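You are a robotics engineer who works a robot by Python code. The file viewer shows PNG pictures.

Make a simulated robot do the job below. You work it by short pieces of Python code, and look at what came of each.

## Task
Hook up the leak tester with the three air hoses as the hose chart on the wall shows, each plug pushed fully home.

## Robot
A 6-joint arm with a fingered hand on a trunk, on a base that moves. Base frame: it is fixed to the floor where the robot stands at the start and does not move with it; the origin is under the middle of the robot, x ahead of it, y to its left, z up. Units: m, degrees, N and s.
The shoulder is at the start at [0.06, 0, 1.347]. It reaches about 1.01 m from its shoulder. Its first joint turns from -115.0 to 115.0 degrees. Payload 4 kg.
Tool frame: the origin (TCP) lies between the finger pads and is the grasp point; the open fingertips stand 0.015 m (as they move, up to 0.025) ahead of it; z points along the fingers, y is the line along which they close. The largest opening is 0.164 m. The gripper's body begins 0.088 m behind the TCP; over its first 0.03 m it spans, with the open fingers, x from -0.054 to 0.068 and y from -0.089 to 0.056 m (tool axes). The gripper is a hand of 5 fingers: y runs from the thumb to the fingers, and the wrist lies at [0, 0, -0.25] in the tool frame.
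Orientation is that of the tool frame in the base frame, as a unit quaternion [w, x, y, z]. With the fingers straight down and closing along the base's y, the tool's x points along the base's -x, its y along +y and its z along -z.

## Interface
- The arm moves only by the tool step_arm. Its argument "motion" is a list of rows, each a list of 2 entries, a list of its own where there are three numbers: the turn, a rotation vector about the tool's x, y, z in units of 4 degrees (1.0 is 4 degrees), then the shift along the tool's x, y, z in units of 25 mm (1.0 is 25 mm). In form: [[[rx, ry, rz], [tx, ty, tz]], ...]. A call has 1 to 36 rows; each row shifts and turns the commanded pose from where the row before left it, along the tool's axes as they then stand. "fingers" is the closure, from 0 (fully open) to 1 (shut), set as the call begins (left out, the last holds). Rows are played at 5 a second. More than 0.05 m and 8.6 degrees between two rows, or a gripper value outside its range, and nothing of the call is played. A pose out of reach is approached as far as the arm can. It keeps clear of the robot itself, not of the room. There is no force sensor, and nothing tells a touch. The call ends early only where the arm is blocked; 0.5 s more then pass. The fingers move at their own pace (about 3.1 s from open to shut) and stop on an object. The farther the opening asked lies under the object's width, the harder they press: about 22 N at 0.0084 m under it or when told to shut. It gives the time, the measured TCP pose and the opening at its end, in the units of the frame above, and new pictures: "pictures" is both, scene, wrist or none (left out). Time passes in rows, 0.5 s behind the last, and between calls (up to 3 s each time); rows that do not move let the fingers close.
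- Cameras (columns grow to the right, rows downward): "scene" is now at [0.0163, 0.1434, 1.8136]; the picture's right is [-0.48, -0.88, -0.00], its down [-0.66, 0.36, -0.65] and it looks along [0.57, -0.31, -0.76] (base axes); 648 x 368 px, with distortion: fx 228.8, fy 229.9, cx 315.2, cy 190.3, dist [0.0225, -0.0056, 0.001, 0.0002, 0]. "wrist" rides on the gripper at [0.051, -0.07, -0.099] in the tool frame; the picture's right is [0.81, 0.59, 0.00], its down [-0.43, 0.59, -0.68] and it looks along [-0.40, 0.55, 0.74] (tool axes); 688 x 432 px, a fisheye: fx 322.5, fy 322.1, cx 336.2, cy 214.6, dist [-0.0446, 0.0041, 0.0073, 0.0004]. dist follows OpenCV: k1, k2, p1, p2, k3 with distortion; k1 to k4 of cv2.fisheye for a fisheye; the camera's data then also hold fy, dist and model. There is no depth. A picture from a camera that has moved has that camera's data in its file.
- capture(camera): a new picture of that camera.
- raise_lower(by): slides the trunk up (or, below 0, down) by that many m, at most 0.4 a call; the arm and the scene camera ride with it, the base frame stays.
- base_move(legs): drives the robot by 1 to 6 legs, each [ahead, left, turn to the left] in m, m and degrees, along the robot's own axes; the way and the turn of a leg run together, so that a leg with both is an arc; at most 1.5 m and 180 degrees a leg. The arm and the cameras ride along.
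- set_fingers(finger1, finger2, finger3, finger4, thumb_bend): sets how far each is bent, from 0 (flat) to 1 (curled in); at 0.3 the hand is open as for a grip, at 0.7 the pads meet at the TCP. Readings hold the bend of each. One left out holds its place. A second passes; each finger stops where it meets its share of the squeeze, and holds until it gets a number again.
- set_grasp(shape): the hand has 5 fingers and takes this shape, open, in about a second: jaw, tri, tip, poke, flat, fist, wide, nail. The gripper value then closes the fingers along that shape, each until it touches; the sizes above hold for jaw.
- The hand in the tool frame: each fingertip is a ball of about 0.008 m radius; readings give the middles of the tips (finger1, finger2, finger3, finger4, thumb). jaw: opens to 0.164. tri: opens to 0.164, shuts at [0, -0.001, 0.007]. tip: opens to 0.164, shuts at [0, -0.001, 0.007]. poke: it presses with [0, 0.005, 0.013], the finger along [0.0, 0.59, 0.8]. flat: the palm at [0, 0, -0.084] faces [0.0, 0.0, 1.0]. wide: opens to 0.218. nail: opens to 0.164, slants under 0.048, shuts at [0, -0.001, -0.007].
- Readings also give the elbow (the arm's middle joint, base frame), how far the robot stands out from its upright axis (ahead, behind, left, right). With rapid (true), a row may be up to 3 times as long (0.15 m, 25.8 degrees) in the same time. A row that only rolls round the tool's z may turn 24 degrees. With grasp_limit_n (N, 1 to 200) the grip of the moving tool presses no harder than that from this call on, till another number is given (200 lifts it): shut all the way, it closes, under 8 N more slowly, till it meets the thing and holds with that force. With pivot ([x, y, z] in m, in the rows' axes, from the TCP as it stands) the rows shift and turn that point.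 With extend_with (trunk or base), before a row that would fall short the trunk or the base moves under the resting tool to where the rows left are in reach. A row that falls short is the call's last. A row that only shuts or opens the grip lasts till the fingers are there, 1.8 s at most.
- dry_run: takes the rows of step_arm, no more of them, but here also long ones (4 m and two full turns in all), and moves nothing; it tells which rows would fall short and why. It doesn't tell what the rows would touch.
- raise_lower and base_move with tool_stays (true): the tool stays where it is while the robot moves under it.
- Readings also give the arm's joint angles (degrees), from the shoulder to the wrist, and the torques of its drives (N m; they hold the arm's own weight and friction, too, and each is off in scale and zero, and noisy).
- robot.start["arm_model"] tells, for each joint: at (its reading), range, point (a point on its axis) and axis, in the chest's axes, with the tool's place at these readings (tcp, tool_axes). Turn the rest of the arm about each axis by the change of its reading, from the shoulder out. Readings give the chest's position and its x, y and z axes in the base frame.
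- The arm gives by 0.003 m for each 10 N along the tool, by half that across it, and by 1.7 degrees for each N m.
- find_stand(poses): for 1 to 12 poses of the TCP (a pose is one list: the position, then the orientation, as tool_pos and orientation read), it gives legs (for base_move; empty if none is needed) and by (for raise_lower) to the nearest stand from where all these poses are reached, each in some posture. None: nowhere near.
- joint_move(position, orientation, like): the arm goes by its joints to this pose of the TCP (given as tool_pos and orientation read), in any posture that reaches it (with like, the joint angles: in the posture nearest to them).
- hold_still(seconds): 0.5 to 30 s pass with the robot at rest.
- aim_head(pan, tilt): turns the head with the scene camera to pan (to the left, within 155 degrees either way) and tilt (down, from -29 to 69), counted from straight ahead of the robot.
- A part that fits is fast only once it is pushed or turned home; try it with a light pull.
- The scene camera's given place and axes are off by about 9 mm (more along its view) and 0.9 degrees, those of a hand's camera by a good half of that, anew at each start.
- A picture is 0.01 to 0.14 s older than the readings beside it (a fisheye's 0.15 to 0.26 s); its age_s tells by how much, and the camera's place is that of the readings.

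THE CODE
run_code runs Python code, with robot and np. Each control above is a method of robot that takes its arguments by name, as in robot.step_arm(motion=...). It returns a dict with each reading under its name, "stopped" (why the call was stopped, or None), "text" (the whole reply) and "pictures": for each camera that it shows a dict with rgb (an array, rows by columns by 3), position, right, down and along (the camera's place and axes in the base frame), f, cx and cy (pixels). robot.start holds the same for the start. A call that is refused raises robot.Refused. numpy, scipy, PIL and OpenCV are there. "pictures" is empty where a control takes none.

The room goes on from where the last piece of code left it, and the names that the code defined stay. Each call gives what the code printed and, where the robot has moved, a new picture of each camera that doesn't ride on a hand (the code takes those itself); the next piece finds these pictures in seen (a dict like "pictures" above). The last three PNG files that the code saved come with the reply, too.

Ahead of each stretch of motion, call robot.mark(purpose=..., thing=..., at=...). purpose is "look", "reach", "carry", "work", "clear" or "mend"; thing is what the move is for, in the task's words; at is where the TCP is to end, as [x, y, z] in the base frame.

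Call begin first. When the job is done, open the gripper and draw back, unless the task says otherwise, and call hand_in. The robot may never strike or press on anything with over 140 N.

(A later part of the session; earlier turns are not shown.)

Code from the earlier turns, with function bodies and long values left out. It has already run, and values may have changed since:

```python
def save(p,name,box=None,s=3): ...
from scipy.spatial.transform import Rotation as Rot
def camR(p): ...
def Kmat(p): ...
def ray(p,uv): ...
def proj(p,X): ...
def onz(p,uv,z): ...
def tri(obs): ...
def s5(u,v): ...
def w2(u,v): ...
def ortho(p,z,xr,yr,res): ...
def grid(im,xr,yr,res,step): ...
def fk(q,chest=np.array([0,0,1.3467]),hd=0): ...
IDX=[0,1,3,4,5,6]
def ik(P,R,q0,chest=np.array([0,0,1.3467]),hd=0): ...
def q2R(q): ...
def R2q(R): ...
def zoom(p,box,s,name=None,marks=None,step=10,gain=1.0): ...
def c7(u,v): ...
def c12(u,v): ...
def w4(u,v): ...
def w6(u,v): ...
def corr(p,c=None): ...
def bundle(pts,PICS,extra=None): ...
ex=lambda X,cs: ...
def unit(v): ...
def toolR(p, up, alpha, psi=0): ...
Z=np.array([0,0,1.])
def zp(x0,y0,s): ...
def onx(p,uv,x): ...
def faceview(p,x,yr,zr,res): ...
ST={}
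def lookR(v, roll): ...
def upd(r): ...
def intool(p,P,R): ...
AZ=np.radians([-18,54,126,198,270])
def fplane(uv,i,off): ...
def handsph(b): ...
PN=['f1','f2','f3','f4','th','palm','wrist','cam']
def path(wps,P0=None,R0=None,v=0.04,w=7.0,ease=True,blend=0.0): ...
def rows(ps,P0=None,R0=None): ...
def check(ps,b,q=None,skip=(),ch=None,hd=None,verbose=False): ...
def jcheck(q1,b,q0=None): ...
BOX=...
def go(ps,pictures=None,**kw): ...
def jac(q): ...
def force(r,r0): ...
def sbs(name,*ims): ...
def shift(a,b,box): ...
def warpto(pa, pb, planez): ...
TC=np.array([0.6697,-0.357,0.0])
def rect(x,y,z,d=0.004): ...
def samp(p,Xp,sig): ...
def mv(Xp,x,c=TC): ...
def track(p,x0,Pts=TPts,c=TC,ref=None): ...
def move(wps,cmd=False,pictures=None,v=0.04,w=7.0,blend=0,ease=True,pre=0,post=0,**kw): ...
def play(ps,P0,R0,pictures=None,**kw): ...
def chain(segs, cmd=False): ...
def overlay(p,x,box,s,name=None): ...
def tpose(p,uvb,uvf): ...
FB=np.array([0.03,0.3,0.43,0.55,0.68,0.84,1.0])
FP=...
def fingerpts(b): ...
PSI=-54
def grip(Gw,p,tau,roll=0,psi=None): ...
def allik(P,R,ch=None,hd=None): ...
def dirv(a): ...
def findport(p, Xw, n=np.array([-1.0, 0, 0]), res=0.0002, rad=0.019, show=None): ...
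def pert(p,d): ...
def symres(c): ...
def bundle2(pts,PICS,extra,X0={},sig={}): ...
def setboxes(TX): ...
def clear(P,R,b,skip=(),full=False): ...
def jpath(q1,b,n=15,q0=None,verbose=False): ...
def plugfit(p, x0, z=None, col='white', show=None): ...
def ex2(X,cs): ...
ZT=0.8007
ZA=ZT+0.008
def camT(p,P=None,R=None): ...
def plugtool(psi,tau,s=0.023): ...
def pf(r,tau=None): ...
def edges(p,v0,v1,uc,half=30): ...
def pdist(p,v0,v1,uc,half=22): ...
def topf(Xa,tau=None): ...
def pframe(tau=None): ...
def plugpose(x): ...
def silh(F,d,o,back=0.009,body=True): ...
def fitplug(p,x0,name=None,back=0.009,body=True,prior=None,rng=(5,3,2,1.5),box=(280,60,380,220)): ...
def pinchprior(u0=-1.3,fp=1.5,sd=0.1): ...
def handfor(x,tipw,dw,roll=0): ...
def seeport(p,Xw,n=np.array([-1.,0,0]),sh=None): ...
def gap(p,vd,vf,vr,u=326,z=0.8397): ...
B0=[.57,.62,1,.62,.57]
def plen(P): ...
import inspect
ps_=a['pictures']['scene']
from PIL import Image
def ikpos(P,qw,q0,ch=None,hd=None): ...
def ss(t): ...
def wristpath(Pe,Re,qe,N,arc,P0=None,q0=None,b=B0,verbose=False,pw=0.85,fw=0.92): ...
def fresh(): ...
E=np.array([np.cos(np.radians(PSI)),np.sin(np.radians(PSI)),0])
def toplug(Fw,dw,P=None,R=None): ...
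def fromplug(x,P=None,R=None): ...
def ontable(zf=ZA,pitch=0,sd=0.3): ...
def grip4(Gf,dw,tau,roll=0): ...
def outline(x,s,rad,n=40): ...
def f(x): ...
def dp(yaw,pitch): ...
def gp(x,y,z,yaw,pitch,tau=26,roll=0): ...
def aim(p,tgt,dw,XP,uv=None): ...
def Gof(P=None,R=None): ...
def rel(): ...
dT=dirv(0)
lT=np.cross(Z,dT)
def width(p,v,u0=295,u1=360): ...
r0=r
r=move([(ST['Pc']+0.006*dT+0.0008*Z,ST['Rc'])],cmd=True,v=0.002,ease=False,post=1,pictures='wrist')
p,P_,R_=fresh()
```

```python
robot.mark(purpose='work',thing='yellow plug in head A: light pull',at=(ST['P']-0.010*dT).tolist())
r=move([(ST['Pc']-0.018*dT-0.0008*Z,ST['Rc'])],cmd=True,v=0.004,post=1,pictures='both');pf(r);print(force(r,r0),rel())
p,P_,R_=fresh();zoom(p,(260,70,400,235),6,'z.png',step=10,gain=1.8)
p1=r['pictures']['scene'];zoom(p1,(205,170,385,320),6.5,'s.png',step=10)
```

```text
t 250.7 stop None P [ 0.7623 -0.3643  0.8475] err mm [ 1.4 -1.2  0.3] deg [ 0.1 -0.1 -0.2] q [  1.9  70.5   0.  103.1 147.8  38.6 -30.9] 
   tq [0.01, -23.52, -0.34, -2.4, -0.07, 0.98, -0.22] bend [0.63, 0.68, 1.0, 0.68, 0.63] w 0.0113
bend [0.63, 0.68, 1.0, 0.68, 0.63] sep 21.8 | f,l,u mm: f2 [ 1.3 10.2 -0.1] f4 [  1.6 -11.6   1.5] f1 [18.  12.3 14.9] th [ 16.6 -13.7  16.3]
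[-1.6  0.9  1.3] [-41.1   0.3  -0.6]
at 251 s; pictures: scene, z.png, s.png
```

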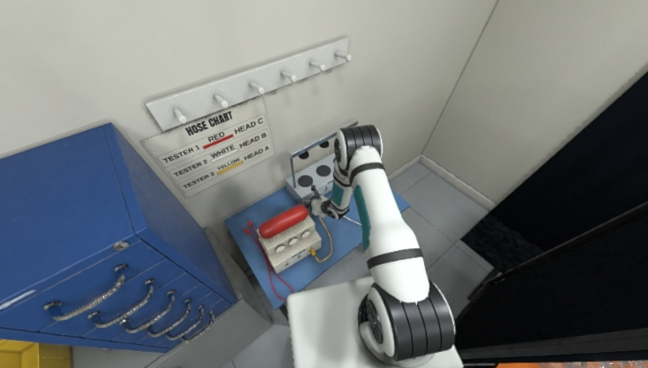

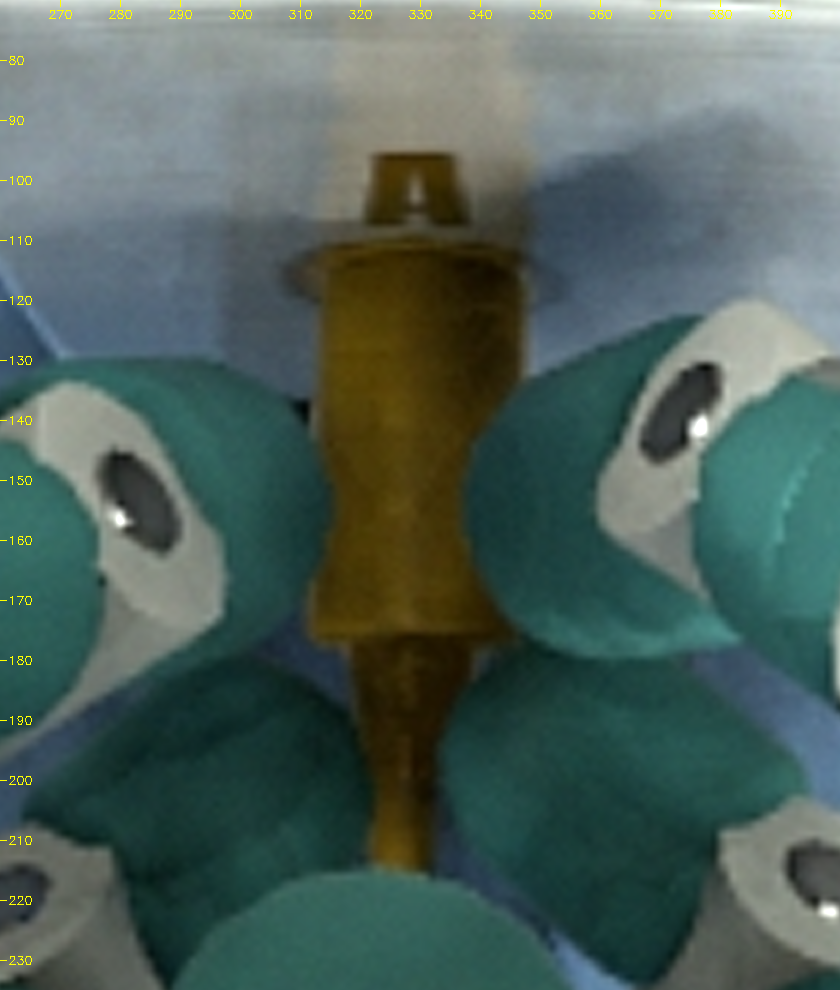

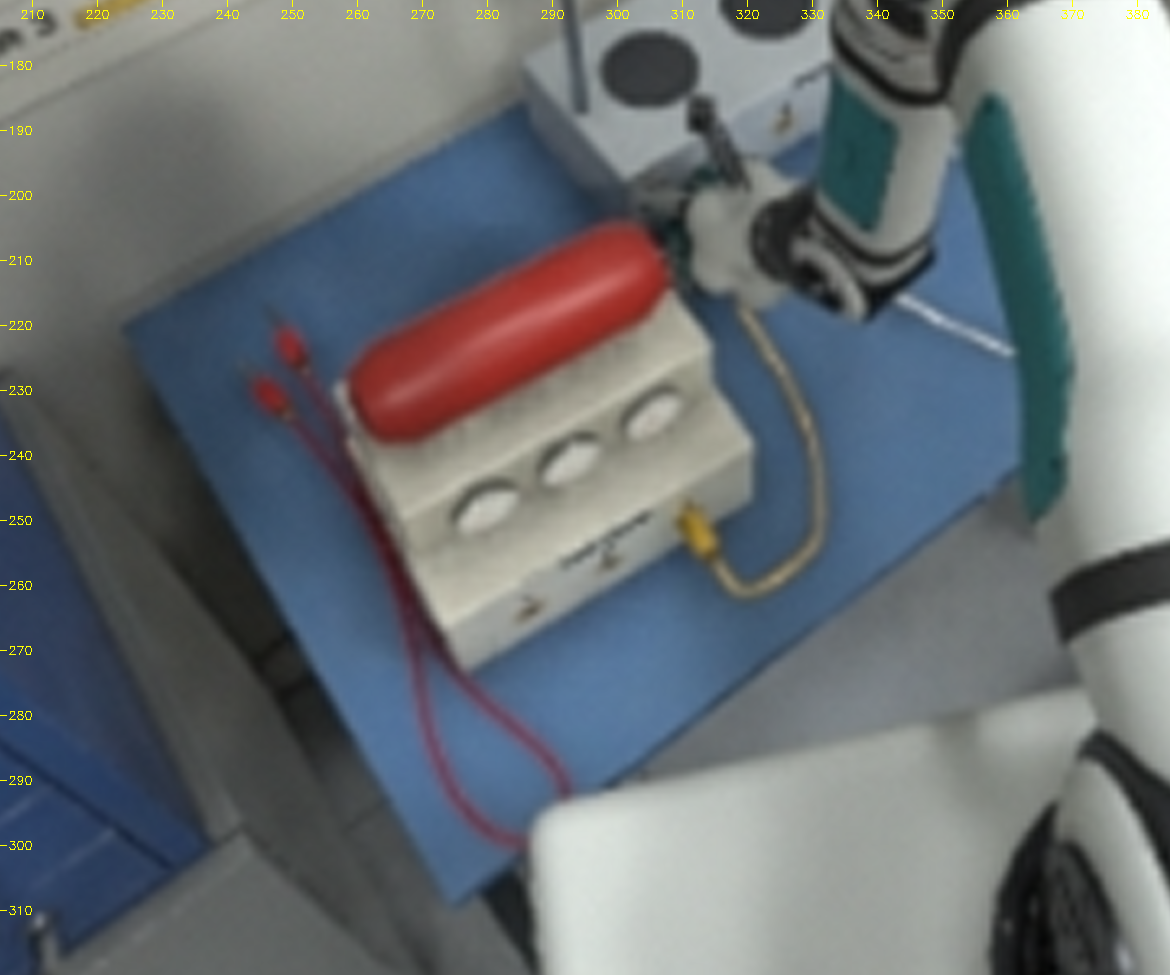

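```python
a=robot.capture(camera='scene');p1=a['pictures']['scene']
i1=zoom(ps_,(60,80,280,368),3.2,None,step=20,gain=1.3);i2=zoom(p1,(60,80,280,368),3.2,None,step=20,gain=1.3)
Image.fromarray(np.hstack([i1,i2])).save('s.png')
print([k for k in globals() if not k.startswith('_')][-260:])
```

```text
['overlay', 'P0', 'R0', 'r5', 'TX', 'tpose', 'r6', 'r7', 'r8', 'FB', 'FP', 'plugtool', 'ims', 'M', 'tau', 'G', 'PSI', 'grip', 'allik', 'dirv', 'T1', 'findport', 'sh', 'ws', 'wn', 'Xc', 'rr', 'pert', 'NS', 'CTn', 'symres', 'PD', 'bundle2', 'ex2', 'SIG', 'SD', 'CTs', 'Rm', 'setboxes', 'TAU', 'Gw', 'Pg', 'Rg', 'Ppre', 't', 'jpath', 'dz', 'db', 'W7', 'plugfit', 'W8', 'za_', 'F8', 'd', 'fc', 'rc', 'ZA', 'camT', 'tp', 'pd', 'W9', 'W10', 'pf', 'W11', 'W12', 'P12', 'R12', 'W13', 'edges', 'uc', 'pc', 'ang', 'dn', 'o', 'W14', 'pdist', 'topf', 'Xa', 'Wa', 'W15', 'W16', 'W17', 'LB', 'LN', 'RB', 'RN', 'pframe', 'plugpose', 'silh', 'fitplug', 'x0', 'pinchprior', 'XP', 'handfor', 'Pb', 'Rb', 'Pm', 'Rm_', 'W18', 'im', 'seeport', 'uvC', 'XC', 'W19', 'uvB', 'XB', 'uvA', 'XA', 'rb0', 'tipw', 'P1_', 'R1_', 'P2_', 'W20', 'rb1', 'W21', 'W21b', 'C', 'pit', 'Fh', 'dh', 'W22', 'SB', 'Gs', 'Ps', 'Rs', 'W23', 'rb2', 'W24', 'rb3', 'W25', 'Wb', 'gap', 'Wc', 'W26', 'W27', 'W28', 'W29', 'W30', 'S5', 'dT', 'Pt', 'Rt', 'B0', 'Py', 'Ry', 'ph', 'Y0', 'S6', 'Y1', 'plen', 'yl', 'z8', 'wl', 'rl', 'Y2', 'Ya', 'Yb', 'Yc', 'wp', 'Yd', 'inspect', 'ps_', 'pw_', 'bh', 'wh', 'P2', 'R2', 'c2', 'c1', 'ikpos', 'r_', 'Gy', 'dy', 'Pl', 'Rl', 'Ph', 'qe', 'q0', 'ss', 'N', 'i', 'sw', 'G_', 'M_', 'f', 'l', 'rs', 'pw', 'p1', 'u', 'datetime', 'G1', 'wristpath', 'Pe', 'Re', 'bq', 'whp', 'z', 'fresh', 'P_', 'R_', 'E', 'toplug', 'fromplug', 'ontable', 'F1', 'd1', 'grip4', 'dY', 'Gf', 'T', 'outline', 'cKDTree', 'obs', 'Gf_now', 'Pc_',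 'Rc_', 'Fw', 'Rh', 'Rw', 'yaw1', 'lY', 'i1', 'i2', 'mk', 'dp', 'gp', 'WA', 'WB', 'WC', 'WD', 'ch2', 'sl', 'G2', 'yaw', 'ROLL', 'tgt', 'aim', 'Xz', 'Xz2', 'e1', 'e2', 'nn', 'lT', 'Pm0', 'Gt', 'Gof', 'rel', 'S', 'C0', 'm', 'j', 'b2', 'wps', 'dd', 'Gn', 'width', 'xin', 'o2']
at 251 s; pictures: s.png
```

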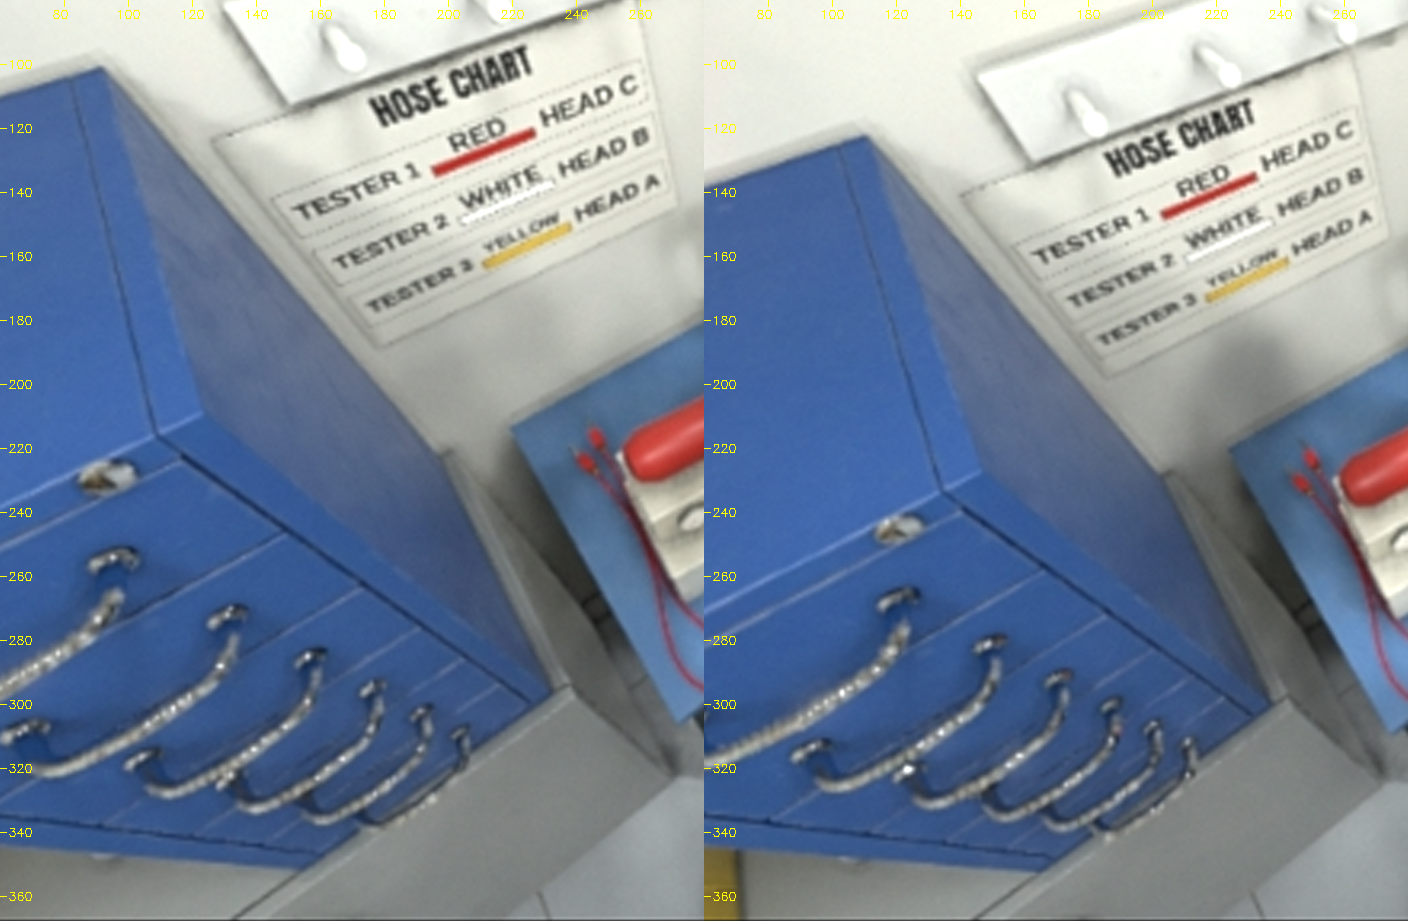

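```python
def tri2(pa,ua,pb,ub):
    A=corr(pa);B=corr(pb);da=ray(A,ua);db=ray(B,ub);da=np.ravel(da);db=np.ravel(db)
    t=np.linalg.lstsq(np.c_[da,-db],np.array(B['position'])-A['position'],rcond=None)[0];return A['position']+t[0]*da,np.linalg.norm(A['position']+t[0]*da-B['position']-t[1]*db)
z2=lambda x,y,o=0:(60+(x-o)/3.2,80+y/3.2)
print('back top',tri2(ps_,z2(103,67),p1,z2(867,135,704)),onx(corr(p1),z2(867,135,704),0.99))
print('front top',tri2(ps_,z2(203,413),p1,z2(980,471,704)))
print('plinth floor corner',onz(corr(p1),z2(1381,779,704),0),'plinth top',tri2(ps_,z2(568,686),p1,z2(1286,699,704)))
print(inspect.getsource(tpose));print(FB,FP)
for n in('r5','r6','r7','r8'):
    rr=globals()[n]
    try:print(n,rr['tool_pos'],q2R(rr['orientation'])[:,2].round(2),(q2R(rr['orientation'])@E).round(2),rr['bend'],rr['joint angles'],rr['joint torques'])
    except Exception as e:print(n,e)
```

```text
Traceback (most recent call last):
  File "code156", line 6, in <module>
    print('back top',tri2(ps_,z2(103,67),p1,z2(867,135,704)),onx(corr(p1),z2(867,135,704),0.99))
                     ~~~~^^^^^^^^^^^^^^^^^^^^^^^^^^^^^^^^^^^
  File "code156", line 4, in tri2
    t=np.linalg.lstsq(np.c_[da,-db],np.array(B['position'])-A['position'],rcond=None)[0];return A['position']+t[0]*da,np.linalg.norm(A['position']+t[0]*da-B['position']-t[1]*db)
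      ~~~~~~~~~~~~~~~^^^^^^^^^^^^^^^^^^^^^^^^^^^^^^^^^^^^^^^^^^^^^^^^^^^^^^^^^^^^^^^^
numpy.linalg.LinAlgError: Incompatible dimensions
at 251 s; pictures: none, as the robot has not moved
```

```python
def tri2(pa,ua,pb,ub):
    A=corr(pa);B=corr(pb);da=unit(onz(A,ua,0)-A['position']);db=unit(onz(B,ub,0)-B['position'])
    t=np.linalg.lstsq(np.c_[da,-db],np.array(B['position'])-A['position'],rcond=None)[0];return A['position']+t[0]*da,np.linalg.norm(A['position']+t[0]*da-B['position']-t[1]*db)
print('back top',tri2(ps_,z2(103,67),p1,z2(867,135,704)),onx(corr(p1),z2(867,135,704),0.99))
print('front top',tri2(ps_,z2(203,413),p1,z2(980,471,704)))
print('plinth floor corner',onz(corr(p1),z2(1381,779,704),0),'plinth top',tri2(ps_,z2(568,686),p1,z2(1286,699,704)))
print(FB,FP)
for n in('r5','r6','r7','r8'):
    rr=globals()[n]
    try:print(n,rr['tool_pos'],q2R(rr['orientation'])[:,2].round(2),(q2R(rr['orientation'])@E).round(2),rr['bend'],rr['joint angles'],rr['joint torques'])
    except Exception as e:print(n,e)
```

```text
back top (array([0.9971, 0.1233, 1.4175]), np.float64(0.00015740053887921022)) [0.99   0.1223 1.4211]
front top (array([0.6055, 0.129 , 1.4131]), np.float64(0.000686704824362705))
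plinth floor corner [0.6156 0.1109 0.    ] plinth top (array([0.5981, 0.1106, 0.8016]), np.float64(0.0008274885172375822))
[0.03 0.3  0.43 0.55 0.68 0.84 1.  ] [[[ 0.0786 -0.0496]
  [ 0.0995 -0.024 ]
  [ 0.1157 -0.0077]]

 [[ 0.0748 -0.0466]
  [ 0.0865 -0.0156]
  [ 0.09    0.007 ]]

 [[ 0.071  -0.045 ]
  [ 0.069  -0.011 ]
  [ 0.0635  0.0125]]

 [[ 0.0666 -0.0435]
  [ 0.0486 -0.0158]
  [ 0.0395  0.007 ]]

 [[ 0.045  -0.037 ]
  [ 0.026  -0.01  ]
  [ 0.0125  0.007 ]]

 [[ 0.0335 -0.042 ]
  [ 0.0045 -0.023 ]
  [-0.016  -0.014 ]]

 [[ 0.0335 -0.042 ]
  [-0.003  -0.0336]
  [-0.0205 -0.0466]]]
r5 [0.6864, -0.4223, 0.8581] [ 0.48  0.67 -0.57] [ 0.59 -0.73 -0.35] [0.64, 0.69, 0.78, 1.0, 0.7] [23.6, 81.5, 0.0, 75.9, -115.7, -62.9, -76.1] [-19.06, -11.1, -0.36, 10.4, -2.98, -6.42, -0.3]
r6 [0.6593, -0.3626, 0.8566] [ 0.5   0.65 -0.57] [ 0.58 -0.74 -0.34] [0.65, 0.69, 0.77, 1.0, 0.7] [21.3, 77.0, 0.0, 90.2, -107.5, -58.0, -86.5] [-20.03, -7.03, -0.28, 13.46, -4.95, -5.86, -0.38]
r7 [0.6606, -0.2997, 0.8562] [ 0.49  0.66 -0.57] [ 0.58 -0.74 -0.35] [0.65, 0.7, 0.77, 1.0, 0.7] [15.4, 75.4, 0.0, 97.9, -98.3, -55.8, -93.1] [-19.97, -8.84, -0.21, 12.79, -4.94, -5.33, -0.34]
r8 [0.6571, -0.3843, 0.9147] [ 0.47  0.68 -0.57] [ 0.6  -0.72 -0.36] [0.67, 0.67, 0.68, 1.0, 0.68] [23.6, 70.0, 0.0, 92.3, -114.3, -61.5, -80.5] [-0.09, -24.11, -0.29, -4.26, 0.35, -0.93, -0.27]
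at 251 s; pictures: none, as the robot has not moved
```

```python
BOX['cab']=([0.598,0.118,0],[1.0,0.8,1.42]);BOX['cabh']=([0.555,0.165,0.8],[0.6,0.8,1.42]);BOX['yA']=([0.765,-0.373,0.83],[0.803,-0.356,0.848])
bp=[.68,.68,1,.68,.68]
def armclear(q,ch=None):
    p,R,pts=fk(q,ST['ch'] if ch is None else ch,ST['hd']);el=pts[3];wr=pts[5];out=9
    for t in np.linspace(0,1,8):
        c=el+(wr-el)*t;rad=0.075 if t<0.2 else 0.055
        for n in('cab','cabh'):
            lo,hi=BOX[n];out=min(out,np.linalg.norm(np.maximum(np.maximum(np.array(lo)-c,c-np.array(hi)),0))-rad)
    return out
def tfpose(TX):
    Rz=Rot.from_euler('z',TX[2],degrees=True).as_matrix();return TC+[TX[0]/1000,TX[1]/1000,0],Rz
def pushpose(TX,xb,z,yaw,el,spin,b=bp):
    c,Rz=tfpose(TX);n=-Rz[:,1];zt=dp(yaw,-el);up=unit(Z-(Z@zt)*zt);e=Rot.from_rotvec(zt*np.radians(spin)).apply(up)
    R=np.array([e,np.cross(zt,e),zt]).T@Rot.from_euler('z',-PSI,degrees=True).as_matrix()
    S=handsph(b);Cw=S[:,:3]@R.T;dep=Cw@n+S[:,3];k=np.argmax(dep);tip=S[:,3]<0.009
    cp=c+Rz@[xb,0.1135,0]+[0,0,z];P=cp-(Cw[k]+n*S[k,3])
    far=(S[:,2]<-0.03);marg=dep[k]-dep[far].max();srt=np.sort(dep[tip])[::-1]
    return P,R,bool(tip[k]),marg,srt[0]-srt[1],PN[int(S[k,4])]
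res=[]
for yaw in(-35,-45,-55,-65):
  for el in(30,36,42):
    for spin in range(-180,180,18):
        P,R,ok,marg,d2,nm=pushpose(ST['TX'],-0.02,0.856,yaw,el,spin)
        if not ok or marg<0.006:continue
        c=clear(P,R,bp,skip=('tlow',),full=False)
        if c[0]<0.008:continue
        for q0 in([-60,60,0,110,85,-50,0],[-60,60,0,110,85,-50,120],[-60,60,0,110,85,-50,-120]):
            q,e=ik(P,R,q0,ST['ch'],ST['hd'])
            if e<1 and q[5]<0:res.append((yaw,el,spin,round(marg,3),round(d2,4),nm,c,list(map(int,q[IDX])),round(armclear(q),3)));break
for x in res:
    if x[-1]>0.012 and x[4]<0.004:print(x)
```

```text
at 251 s; pictures: none, as the robot has not moved
```

```python
print(len(res))
for x in sorted(res,key=lambda x:-min(x[-1],x[6][0],x[3]))[:25]:print(x)
P,R,ok,marg,d2,nm=pushpose(ST['TX'],-0.02,0.856,-45,36,0);print(P,ok,marg,d2,nm,clear(P,R,bp,full=True),allik(P,R))
```

```text
0
[ 0.6762 -0.0296  0.8048] False 0.0 0.0018016859123383654 f1 {'table': (-0.0113, 'f2'), 'tlow': (-0.0005, 'f1'), 'tup': (0.0215, 'f1'), 'cab': (0.0021, 'wrist'), 'cabh': (0.008, 'wrist')} [array([-67.,  83.,   0.,  91.,  91., -54., 137.]), array([-67.,  83.,   0.,  91., -89.,  54., -43.])]
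at 251 s; pictures: none, as the robot has not moved
```

```python
def kpose(TX,xb,z,yaw,el,b,gapm=0.0):
    c,Rz=tfpose(TX);n=-Rz[:,1];zt=dp(yaw+TX[2],-el);w=unit(n-(n@zt)*zt)
    a0=np.radians(18.);et=np.array([np.cos(a0),np.sin(a0),0])      # tool direction midway between finger 1 and 2
    R=np.array([w,np.cross(zt,w),zt]).T@np.array([et,np.cross(Z,et),Z])
    K=np.array([[*(fingerpts(b[i])[1,0]*np.array([np.cos(AZ[i]),np.sin(AZ[i])])),fingerpts(b[i])[1,1]] for i in(0,1)])@R.T
    cp=c+Rz@[xb,0.1135+0.0115+gapm,0]+[0,0,z];P=cp-K.mean(0)
    return P,R,K+P
for b in([.64,.64,1,.64,.64],):
  for yaw in(-15,-22,-30):
    for el in(35,45,55):
        P,R,K=kpose(ST['TX'],-0.012,0.856,yaw,el,b)
        S=handsph(b);c,Rz=tfpose(ST['TX']);d=(S[:,:3]@R.T+P-c)@Rz[:,1]-0.1135-S[:,3]
        q=[q for q in allik(P,R) if q[5]<0]
        print(yaw,el,P.round(3),'K',K[:,[0,2]].round(3).tolist(),'palm',d[S[:,4]==5].min().round(3),'cam',d[S[:,4]==7].min().round(3),'tips',d[S[:,3]<0.009].min().round(3),clear(P,R,b,skip=('tlow',),full=True),[list(map(int,x[IDX])) for x in q],[round(armclear(x),3) for x in q])
```

```text
-15 35 [ 0.7   -0.013  0.828] K [[0.677, 0.881], [0.642, 0.831]] palm 0.012 cam 0.015 tips 0.018 {'table': (0.0077, 'f2'), 'tup': (0.0064, 'f1'), 'tank': (0.0274, 'cam')} [[-63, 79, 103, 56, -56, 155]] [np.float64(0.054)]
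-15 45 [ 0.694 -0.011  0.823] K [[0.681, 0.877], [0.638, 0.835]] palm 0.011 cam 0.013 tips 0.019 {'table': (0.0028, 'f2'), 'tup': (0.007, 'f1'), 'tank': (0.0251, 'cam')} [[-60, 74, 106, 55, -45, 151]] [np.float64(0.044)]
-15 55 [ 0.688 -0.009  0.819] K [[0.685, 0.873], [0.634, 0.839]] palm 0.008 cam 0.01 tips 0.021 {'table': (-0.0005, 'f2'), 'tup': (0.0073, 'f1'), 'tank': (0.0227, 'cam')} [[-57, 71, 106, 55, -33, 145]] [np.float64(0.034)]
-22 35 [ 0.702 -0.018  0.826] K [[0.678, 0.88], [0.641, 0.832]] palm 0.018 cam 0.021 tips 0.013 {'table': (0.0063, 'f2'), 'tup': (0.0066, 'f1'), 'cab': (0.0261, 'wrist')} [[-64, 79, 100, 66, -55, 148]] [np.float64(0.034)]
-22 45 [ 0.695 -0.015  0.82 ] K [[0.682, 0.877], [0.637, 0.835]] palm 0.016 cam 0.018 tips 0.015 {'table': (0.0014, 'f2'), 'tup': (0.0082, 'f1'), 'cab': (0.0264, 'wrist')} [[-61, 75, 103, 65, -44, 143]] [np.float64(0.028)]
-22 55 [ 0.688 -0.012  0.817] K [[0.685, 0.873], [0.634, 0.839]] palm 0.012 cam 0.015 tips 0.018 {'table': (-0.0019, 'f4'), 'tup': (0.0083, 'f1'), 'tank': (0.0273, 'cam'), 'cab': (0.027, 'wrist')} [[-58, 71, 104, 66, -33, 136]] [np.float64(0.019)]
-30 35 [ 0.702 -0.023  0.823] K [[0.679, 0.88], [0.641, 0.832]] palm 0.024 cam 0.028 tips 0.007 {'table': (0.0046, 'f4'), 'tup': (0.0069, 'f1'), 'cab': (0.0083, 'wrist'), 'cabh': (0.0259, 'wrist')} [[-65, 80, 96, 77, -54, 139]] [np.float64(0.015)]
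-30 45 [ 0.695 -0.02   0.817] K [[0.682, 0.876], [0.637, 0.836]] palm 0.021 cam 0.024 tips 0.01 {'table': (-0.0022, 'f4'), 'tup': (0.0094, 'f1'), 'cab': (0.0099, 'wrist')} [[-62, 76, 99, 77, -44, 133]] [np.float64(0.006)]
-30 55 [ 0.688 -0.015  0.814] K [[0.685, 0.872], [0.634, 0.84]] palm 0.017 cam 0.02 tips 0.014 {'table': (-0.0059, 'f4'), 'tup': (0.0095, 'f1'), 'cab': (0.0103, 'wrist')} [[-59, 72, 101, 78, -33, 125]] [np.float64(0.002)]
at 251 s; pictures: none, as the robot has not moved
```

```python
from scipy.interpolate import PchipInterpolator
def wpath2(Pw,Re,qe,N,t0=0.15,t1=0.8,b=B0,verbose=False,P0=None,q0=None,R0=None,skip=()):
    q0=ST['q'].copy() if q0 is None else q0;P0=ST['P'].copy() if P0 is None else P0;R0=ST['R'] if R0 is None else R0
    qe,e=ik(Pw[-1],Re,qe,ST['ch'],ST['hd']);assert e<1
    A=np.array([P0]+list(Pw));L=np.r_[0,np.cumsum(np.linalg.norm(np.diff(A,axis=0),axis=1))];sp=PchipInterpolator(L/L[-1],A)
    v=np.minimum(1,np.minimum(np.arange(N)+.7,N-np.arange(N)-.3)/4);S_=np.cumsum(v)/v.sum()
    def tz(x,a=0.2):
        x=np.clip(x,0,1);m=1/(1-a)
        return m*x*x/(2*a) if x<a else (1-m*(1-x)**2/(2*a) if x>1-a else m*(x-a/2))
    # wrist joints follow a straight line in joint space between t0 and t1; outside, the tool keeps its orientation
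    qa=ik(sp(t0),R0,q0,ST['ch'],ST['hd'])[0];qb=ik(sp(t1),Re,qe,ST['ch'],ST['hd'])[0]
    ps=[];q=q0;w=(9,);wa=9
    for i,s in enumerate(S_):
        P=sp(min(s,1))
        if s<=t0:R=R0;q=ik(P,R,q,ST['ch'],ST['hd'])[0]
        elif s>=t1:R=Re;q=ik(P,R,qb,ST['ch'],ST['hd'])[0]
        else:q=ikpos(P,qa[4:]+(qb[4:]-qa[4:])*tz((s-t0)/(t1-t0)),q);R=fk(q,ST['ch'],ST['hd'])[1]
        ps.append((P,R));c=clear(P,R,b,skip);wa=min(wa,armclear(q))
        if c[0]<w[0]:w=c+(i,)
        if verbose:print(i,P.round(3),q[IDX].round(0),c,round(armclear(q),3))
    ps[-1]=(np.array(Pw[-1]),Re);rs=rows(ps,P0,R0)
    print('clear',w,'arm',round(wa,3),'max step deg',round(max(np.linalg.norm(r[0])*4 for r in rs),1),'mm',round(max(np.linalg.norm(r[1])*25 for r in rs)),'qe',qe.round(0))
    return ps
bk=[.64,.64,1,.64,.64]
Pk,Rk,K=kpose(ST['TX'],-0.012,0.871,-19,35,bk,gapm=0.012);print(Pk,K)
ps=wpath2([np.array([0.755,-0.365,0.93]),np.array([0.745,-0.32,1.045]),np.array([0.72,-0.17,1.085]),np.array([0.705,-0.01,1.05]),Pk+[0,0.004,0.09],Pk],Rk,np.array([-63,79,0,103,62,-55,150.]),34,t0=0.1,t1=0.72,b=bk,verbose=True)
```

```text
[ 0.7022 -0.0036  0.842 ] [[ 0.6786 -0.0316  0.8954]
 [ 0.6426 -0.0284  0.8466]]
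0 [ 0.762 -0.364  0.852] [  2.  70. 104. 148.  39. -31.] (0.0028, 'yA', 'f1') 0.382
1 [ 0.761 -0.365  0.862] [  2.  68. 105. 148.  39. -31.] (0.0046, 'yA', 'f2') 0.382
2 [ 0.76  -0.365  0.879] [  2.  66. 107. 147.  38. -30.] (0.0165, 'yA', 'f4') 0.382
3 [ 0.758 -0.365  0.901] [  2.  62. 110. 146.  37. -30.] (0.0232, 'tup', 'f4') 0.383
4 [ 0.755 -0.365  0.925] [  2.  58. 113. 145.  37. -29.] (0.0234, 'tup', 'f4') 0.382
5 [ 0.753 -0.363  0.949] [  2.  54. 116. 145.  36. -27.] (0.0229, 'tup', 'f4') 0.38
6 [ 0.752 -0.357  0.976] [  2.  50. 118. 142.  33. -22.] (0.0269, 'tank', 'f4') 0.377
7 [ 0.75  -0.348  1.002] [  1.  45. 120. 139.  29. -14.] (0.0177, 'tank', 'f4') 0.373
8 [ 0.748 -0.337  1.025] [ -1.  40. 122. 134.  24.  -4.] (0.0234, 'tank', 'f4') 0.368
9 [ 0.746 -0.324  1.041] [ -3.  36. 122. 129.  18.   7.] (0.0333, 'tank', 'f4') 0.362
10 [ 0.743 -0.31   1.052] [ -6.  33. 123. 125.  12.  18.] (0.0376, 'tank', 'f4') 0.351
11 [ 0.739 -0.291  1.061] [-10.  31. 123. 120.   6.  29.] (0.0399, 'tank', 'f4') 0.329
12 [ 0.735 -0.268  1.069] [-15.  29. 124. 115.   1.  40.] (0.0348, 'tank', 'f2') 0.303
13 [ 0.731 -0.243  1.076] [-20.  27. 125. 110.  -5.  51.] (0.0373, 'tank', 'f2') 0.271
14 [ 0.726 -0.216  1.081] [-26.  26. 126. 105. -11.  62.] (0.0417, 'tank', 'f2') 0.234
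15 [ 0.723 -0.19   1.084] [-31.  26. 126. 100. -17.  73.] (0.0452, 'tank', 'f2') 0.193
16 [ 0.719 -0.166  1.085] [-37.  27. 127.  95. -22.  83.] (0.0453, 'tank', 'f4') 0.154
17 [ 0.717 -0.139  1.084] [-42.  29. 127.  90. -28.  94.] (0.0432, 'tank', 'f4') 0.116
18 [ 0.714 -0.109  1.081] [-48.  31. 127.  85. -34. 105.] (0.0401, 'tank', 'f4') 0.08
19 [ 0.711 -0.079  1.076] [-54.  34. 127.  81. -40. 116.] (0.0366, 'tank', 'f2') 0.054
20 [ 0.709 -0.052  1.07 ] [-58.  37. 127.  76. -44. 125.] (0.0299, 'tank', 'f2') 0.041
21 [ 0.707 -0.029  1.063] [-61.  39. 126.  74. -48. 132.] (0.0297, 'tank', 'f2') 0.037
22 [ 0.706 -0.014  1.055] [-63.  42. 125.  72. -50. 135.] (0.0283, 'cab', 'wrist') 0.037
23 [ 0.705 -0.009  1.045] [-64.  43. 124.  72. -50. 136.] (0.0242, 'cab', 'wrist') 0.036
24 [ 0.704 -0.005  1.027] [-64.  47. 122.  71. -51. 138.] (0.0216, 'cab', 'wrist') 0.036
25 [ 0.703 -0.003  1.002] [-65.  51. 120.  70. -51. 141.] (0.0195, 'cab', 'wrist') 0.035
26 [ 0.703 -0.001  0.973] [-65.  56. 118.  68. -52. 143.] (0.0181, 'cab', 'wrist') 0.035
27 [0.702 0.    0.944] [-65.  60. 115.  67. -53. 145.] (0.0173, 'cab', 'wrist') 0.035
28 [0.702 0.    0.92 ] [-65.  64. 112.  66. -53. 147.] (0.0173, 'cab', 'wrist') 0.035
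29 [ 0.702 -0.     0.895] [-65.  68. 109.  66. -54. 148.] (0.0177, 'tlow', 'f2') 0.035
30 [ 0.702 -0.001  0.873] [-65.  72. 106.  65. -54. 149.] (0.0149, 'tlow', 'f2') 0.035
31 [ 0.702 -0.002  0.857] [-65.  74. 104.  65. -54. 149.] (0.0138, 'tlow', 'f2') 0.036
32 [ 0.702 -0.003  0.846] [-65.  76. 103.  64. -54. 150.] (0.0129, 'tlow', 'f2') 0.036
33 [ 0.702 -0.004  0.842] [-65.  77. 102.  64. -55. 150.] (0.0125, 'tlow', 'f2') 0.036
clear (0.0028, 'yA', 'f1', 0) arm 0.035 max step deg 5.5 mm 30 qe [-65.  77.   0. 102.  64. -55. 150.]
at 251 s; pictures: none, as the robot has not moved
```

```python
robot.mark(purpose='clear',thing='yellow plug in head A',at=[0.755,-0.365,0.93])
r=upd(robot.set_fingers(finger1=.64,finger2=.64,finger4=.64,thumb_bend=.64))
Pk,Rk,K=kpose(ST['TX'],-0.012,0.871,-18,35,bk,gapm=0.011)
P0,R0=ST['P'].copy(),ST['R'].copy()
ps=wpath2([np.array([0.755,-0.366,0.93]),np.array([0.745,-0.325,1.048]),np.array([0.72,-0.17,1.085]),np.array([0.705,-0.012,1.05]),Pk+[0,0.002,0.09],Pk],Rk,np.array([-63,79,0,103,62,-55,150.]),35,t0=0.1,t1=0.72,b=bk)
d=robot.dry_run(motion=rows(ps,P0,R0))['text'];print(d)
if d.startswith('every row'):
    robot.mark(purpose='reach',thing='leak tester: push it back to its place',at=Pk.tolist())
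    r=play(ps,P0,R0,pictures='both');print(ST['ch'])
    pw=r['pictures']['wrist'];Image.fromarray(pw['rgb']).resize((1376,864),Image.LANCZOS).save('w.png')
    p1=r['pictures']['scene'];zoom(p1,(160,150,400,340),5,'s.png',step=10)
```

```text
clear (0.0026, 'yA', 'f1', 0) arm 0.039 max step deg 5.3 mm 29 qe [-64.  77.   0. 103.  63. -55. 151.]
every row is in reach
fingertips at the last pose, as now bent (base frame): [[0.709, -0.021, 0.852], [0.695, -0.021, 0.833], [0.677, 0.004, 0.887], [0.713, 0.013, 0.837], [0.72, -0.001, 0.854]]
t 259.5 stop None P [ 0.7018 -0.0034  0.8435] err mm [-0.1  0.5  1.1] deg [ 0.2  0.3 -0.2] q [-64.   75.9   0.  103.4  62.3 -54.4 151. ] 
   tq [-0.14, -23.24, -0.41, -1.96, -0.05, -0.91, -0.13] bend [0.64, 0.64, 1.0, 0.64, 0.64] w 0.0085
[ 0.1518 -0.1449  1.3451]
at 259 s; pictures: scene, w.png, s.png
```

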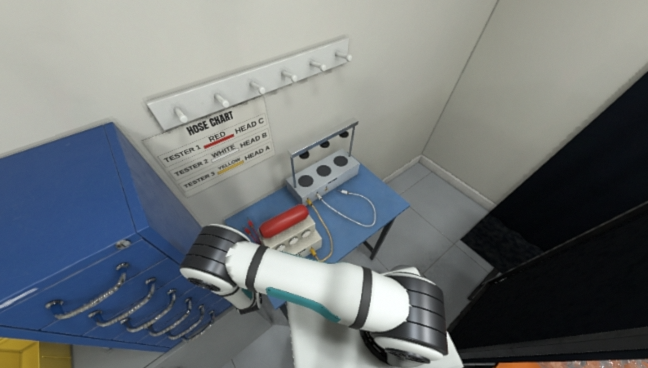

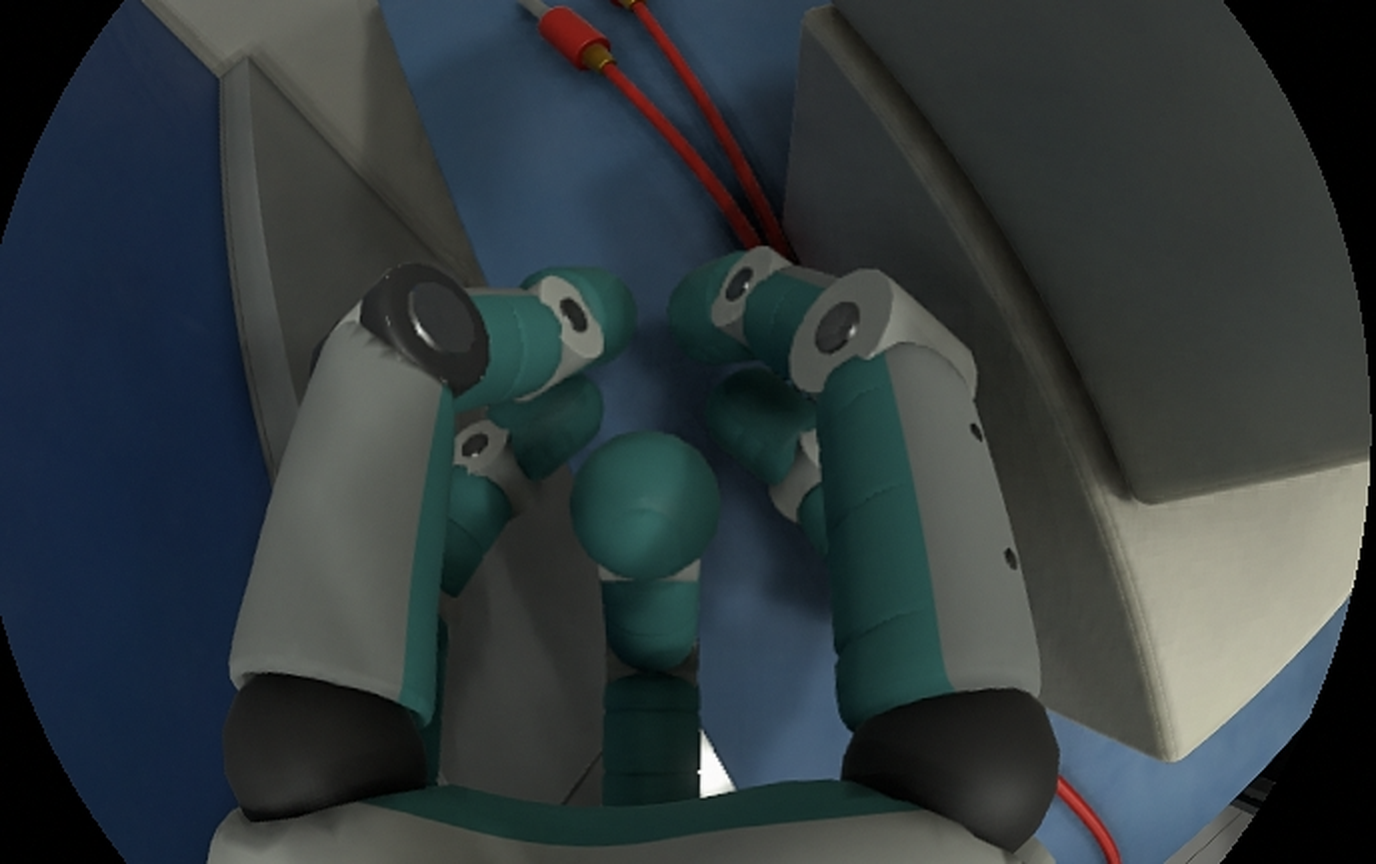

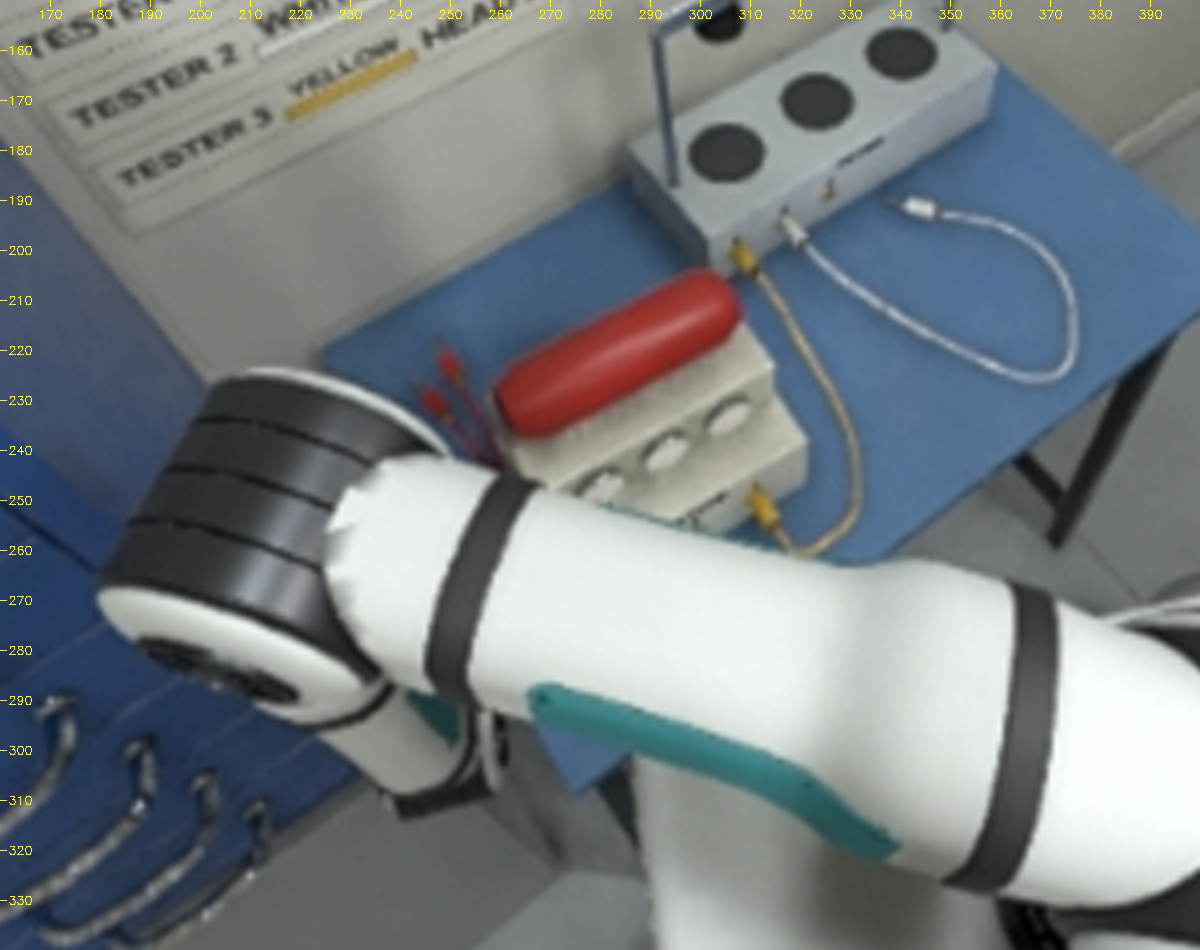

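```python
def tfrom(p,ur,uf):
    W=camT(p);b=onz(W,ur,0.889);f=onz(W,uf,0.889);d=unit(b-f);n=np.array([-d[1],d[0],0]);c=0.5*(b+f)-n*0.1135
    print('rear',b,'front',f,'len',round(np.linalg.norm(b-f),4));return np.array([*((c-TC)[:2]*1000),np.degrees(np.arctan2(d[1],d[0]))]).round(1)
print(tfrom(pw,(403,5),(586,380.5)),ST['TX'])
W=camT(pw);print(onz(W,(571,251),0.889),onz(W,(418,3),0.889))
for n,u,z in [('r2 front',(556,15),ZA),('r2 rear',(594,52),ZA),('r2 tip',(520,0),ZA),('r1 ferr',(636,6),ZA),('r1 hose',(680,62),ZT+.004),('r2 hose',(650,105),ZT+.004)]:print(n,onz(W,np.array(u)/2,z))
```

```text
rear [ 0.7458 -0.0646  0.889 ] front [ 0.5988 -0.0513  0.889 ] len 0.1476
[ -7.6 186.   -5.2] [ -9.1 189.5  -5. ]
[ 0.6418 -0.0631  0.889 ] [ 0.7445 -0.0708  0.889 ]
r2 front [ 0.8697 -0.0406  0.8087]
r2 rear [ 0.8392 -0.0438  0.8087]
r2 tip [ 0.8904 -0.0323  0.8087]
r1 ferr [ 0.8549 -0.0681  0.8087]
r1 hose [ 0.8204 -0.0683  0.8047]
r2 hose [ 0.8068 -0.0498  0.8047]
at 259 s; pictures: none, as the robot has not moved
```

```python
Pk1,Rk1,K=kpose([-8.3,188,-5.1],-0.012,0.862,-18,35,bk,gapm=0.002)
Pk2,Rk2,K=kpose([-11.5,92,-2.0],-0.012,0.862,-18,35,bk,gapm=0.0)
robot.mark(purpose='work',thing='leak tester: push it back to its place',at=(Pk2+[0,0.015,0]).tolist())
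r0=ST['r']
ps,P0,R0=chain([([(Pk1,Rk1)],dict(v=0.005,ease=False)),([(Pk1+[-0.0005,-0.016,0],Rk1)],dict(v=0.0055,ease=False)),([(Pk2,Rk2)],dict(v=0.009,ease=False))])
r=play(ps,P0,R0,pictures='both');print(force(r,r0))
pw=r['pictures']['wrist'];Image.fromarray(pw['rgb']).resize((1376,864),Image.LANCZOS).save('w.png')
p1=r['pictures']['scene'];zoom(p1,(200,150,400,310),5.5,'s.png',step=10)
```

```text
t 263.1 stop None P [ 0.6873 -0.0969  0.8385] err mm [-3.2 13.6  5.1] deg [-2.  -0.5 -2.9] q [-53.2  77.3   0.  111.3  47.9 -61.8 157.4] 
   tq [20.79, -12.28, -0.34, 7.38, 6.5, -1.8, -0.34] bend [0.73, 0.7, 1.0, 0.64, 0.64] w 0.0039
[  5.7 -40.2  -6.5]
at 263 s; pictures: scene, w.png, s.png
```

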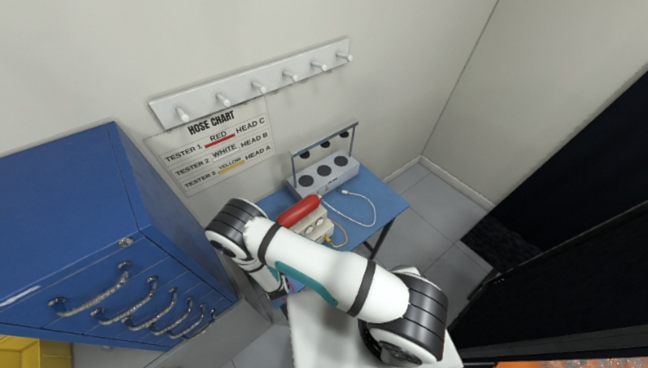

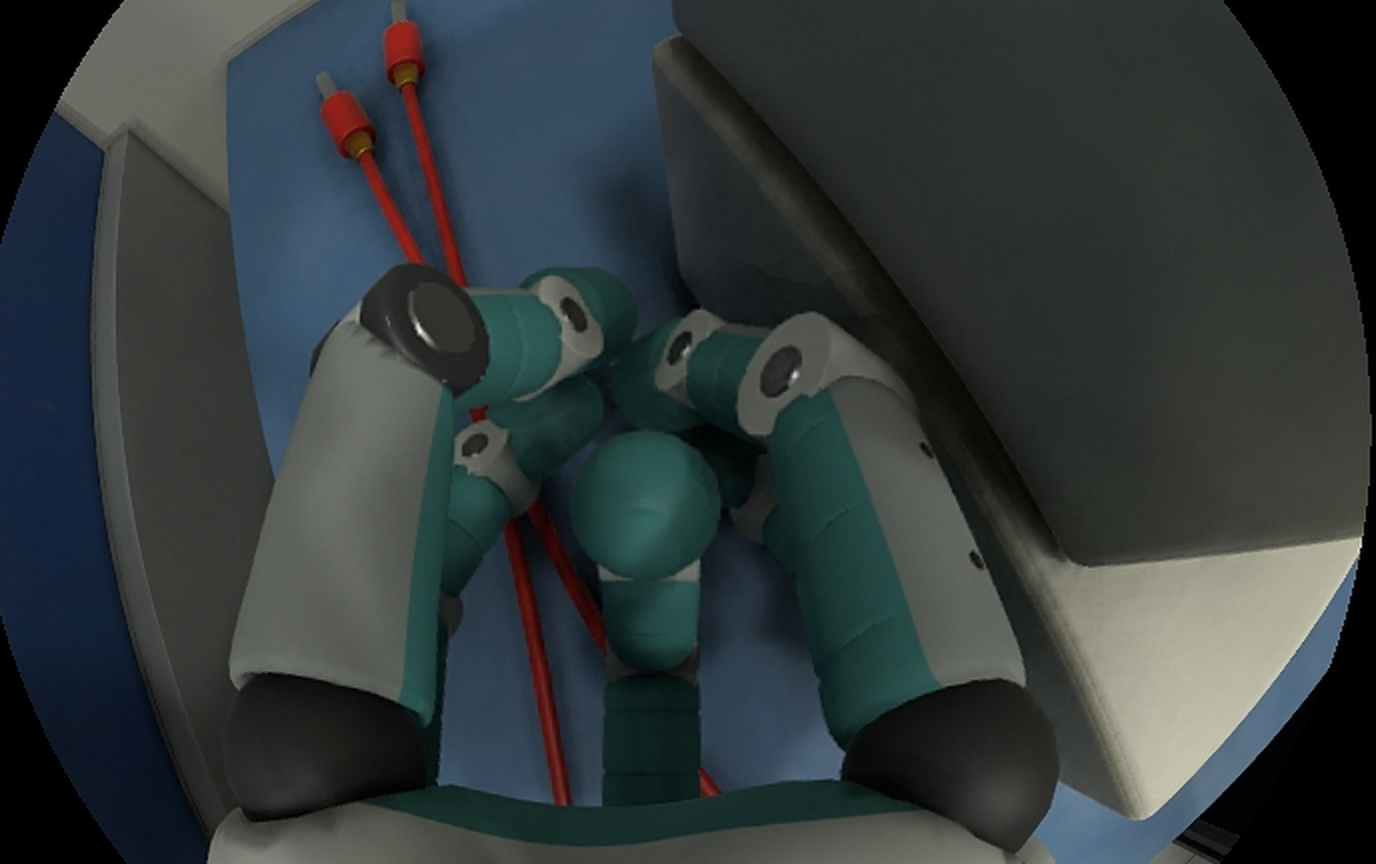

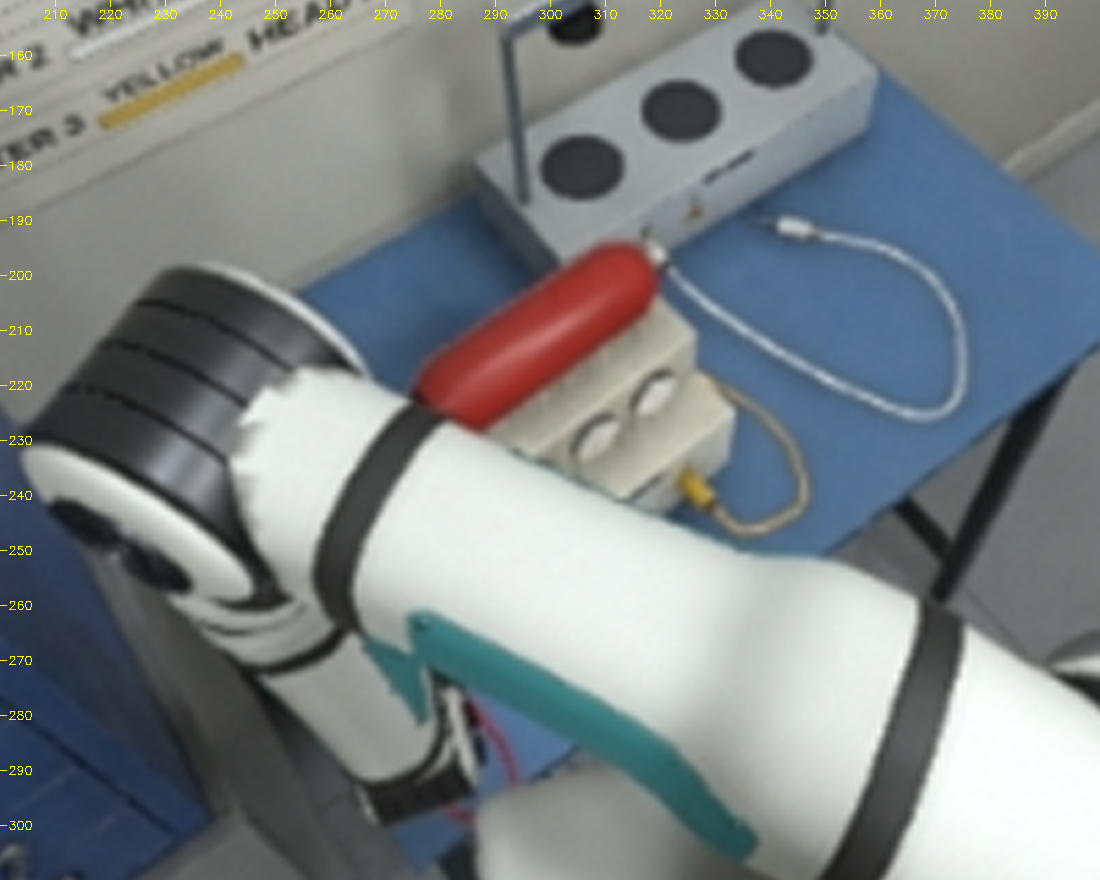

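```python
tx=tfrom(pw,(327,23),(570,409.5));print(tx)
print(track(p1,tx))
setboxes(tx);print(clear(ST['P'],ST['R'],[.73,.70,1,.64,.64],full=True))
S=handsph([.73,.70,1,.64,.64]);c,Rz=tfpose(tx);B=(S[:,:3]@ST['R'].T+ST['P']-c)@Rz;d=B[:,1]-0.1135-S[:,3]
for k in range(8):
    m=S[:,4]==k;j=np.argmin(d[m]);print(PN[k],d[m][j].round(4),B[m][j].round(3))
```

```text
rear [ 0.7322 -0.1249  0.889 ] front [ 0.5824 -0.1321  0.889 ] len 0.15
[ -7.  115.2   2.8]
[ 13.2  76.9 -12.3]
{'table': (0.0219, 'f4'), 'tlow': (0.0013, 'f1'), 'tup': (0.0049, 'f1'), 'tank': (0.028, 'cam')}
f1 0.0018 [0.006 0.126 0.886]
f2 0.0023 [-0.023  0.126  0.845]
f3 0.0317 [0.007 0.155 0.871]
f4 0.0384 [0.044 0.16  0.831]
th 0.0241 [0.051 0.146 0.85 ]
palm 0.0161 [-0.048  0.143  0.912]
wrist 0.0384 [-0.08   0.2    0.922]
cam 0.0155 [-0.007  0.153  0.978]
at 263 s; pictures: none, as the robot has not moved
```

```python
Pc,Rc=ST['Pc'].copy(),ST['Rc'].copy()
Rn=Rot.from_euler('z',-3,degrees=True).as_matrix()@Rc
Pe=Pc+[0.025-0.009,-0.056,-0.001]
robot.mark(purpose='work',thing='leak tester: push it back to its place',at=(Pe+[0,0.014,0]).tolist())
ps,P0,R0=chain([([(Pc+[0.002,0.024,0],Rc),(Pc+[0.025,0.026,0],Rn)],dict(v=0.009,ease=False)),([(Pc+[0.025,0.002,-0.001],Rn)],dict(v=0.006,ease=False)),([(Pe,Rn)],dict(v=0.008,ease=False))],cmd=True)
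r=play(ps,P0,R0,pictures='both');print(force(r,r0))
pw=r['pictures']['wrist'];Image.fromarray(pw['rgb']).resize((1376,864),Image.LANCZOS).save('w.png')
p1=r['pictures']['scene'];zoom(p1,(200,150,400,310),5.5,'s.png',step=10)
```

```text
t 267.6 stop None P [ 0.7066 -0.1522  0.8363] err mm [ 0.1 14.3  3.9] deg [-2.2 -0.1 -2. ] q [-44.1  77.6   0.  110.7  41.6 -62.1 156.1] 
   tq [21.49, -13.27, -0.28, 6.09, 6.91, -1.31, -0.13] bend [0.76, 0.69, 1.0, 0.64, 0.64] w 0.0018
[  2.  -40.8  -7.8]
at 268 s; pictures: scene, w.png, s.png
```

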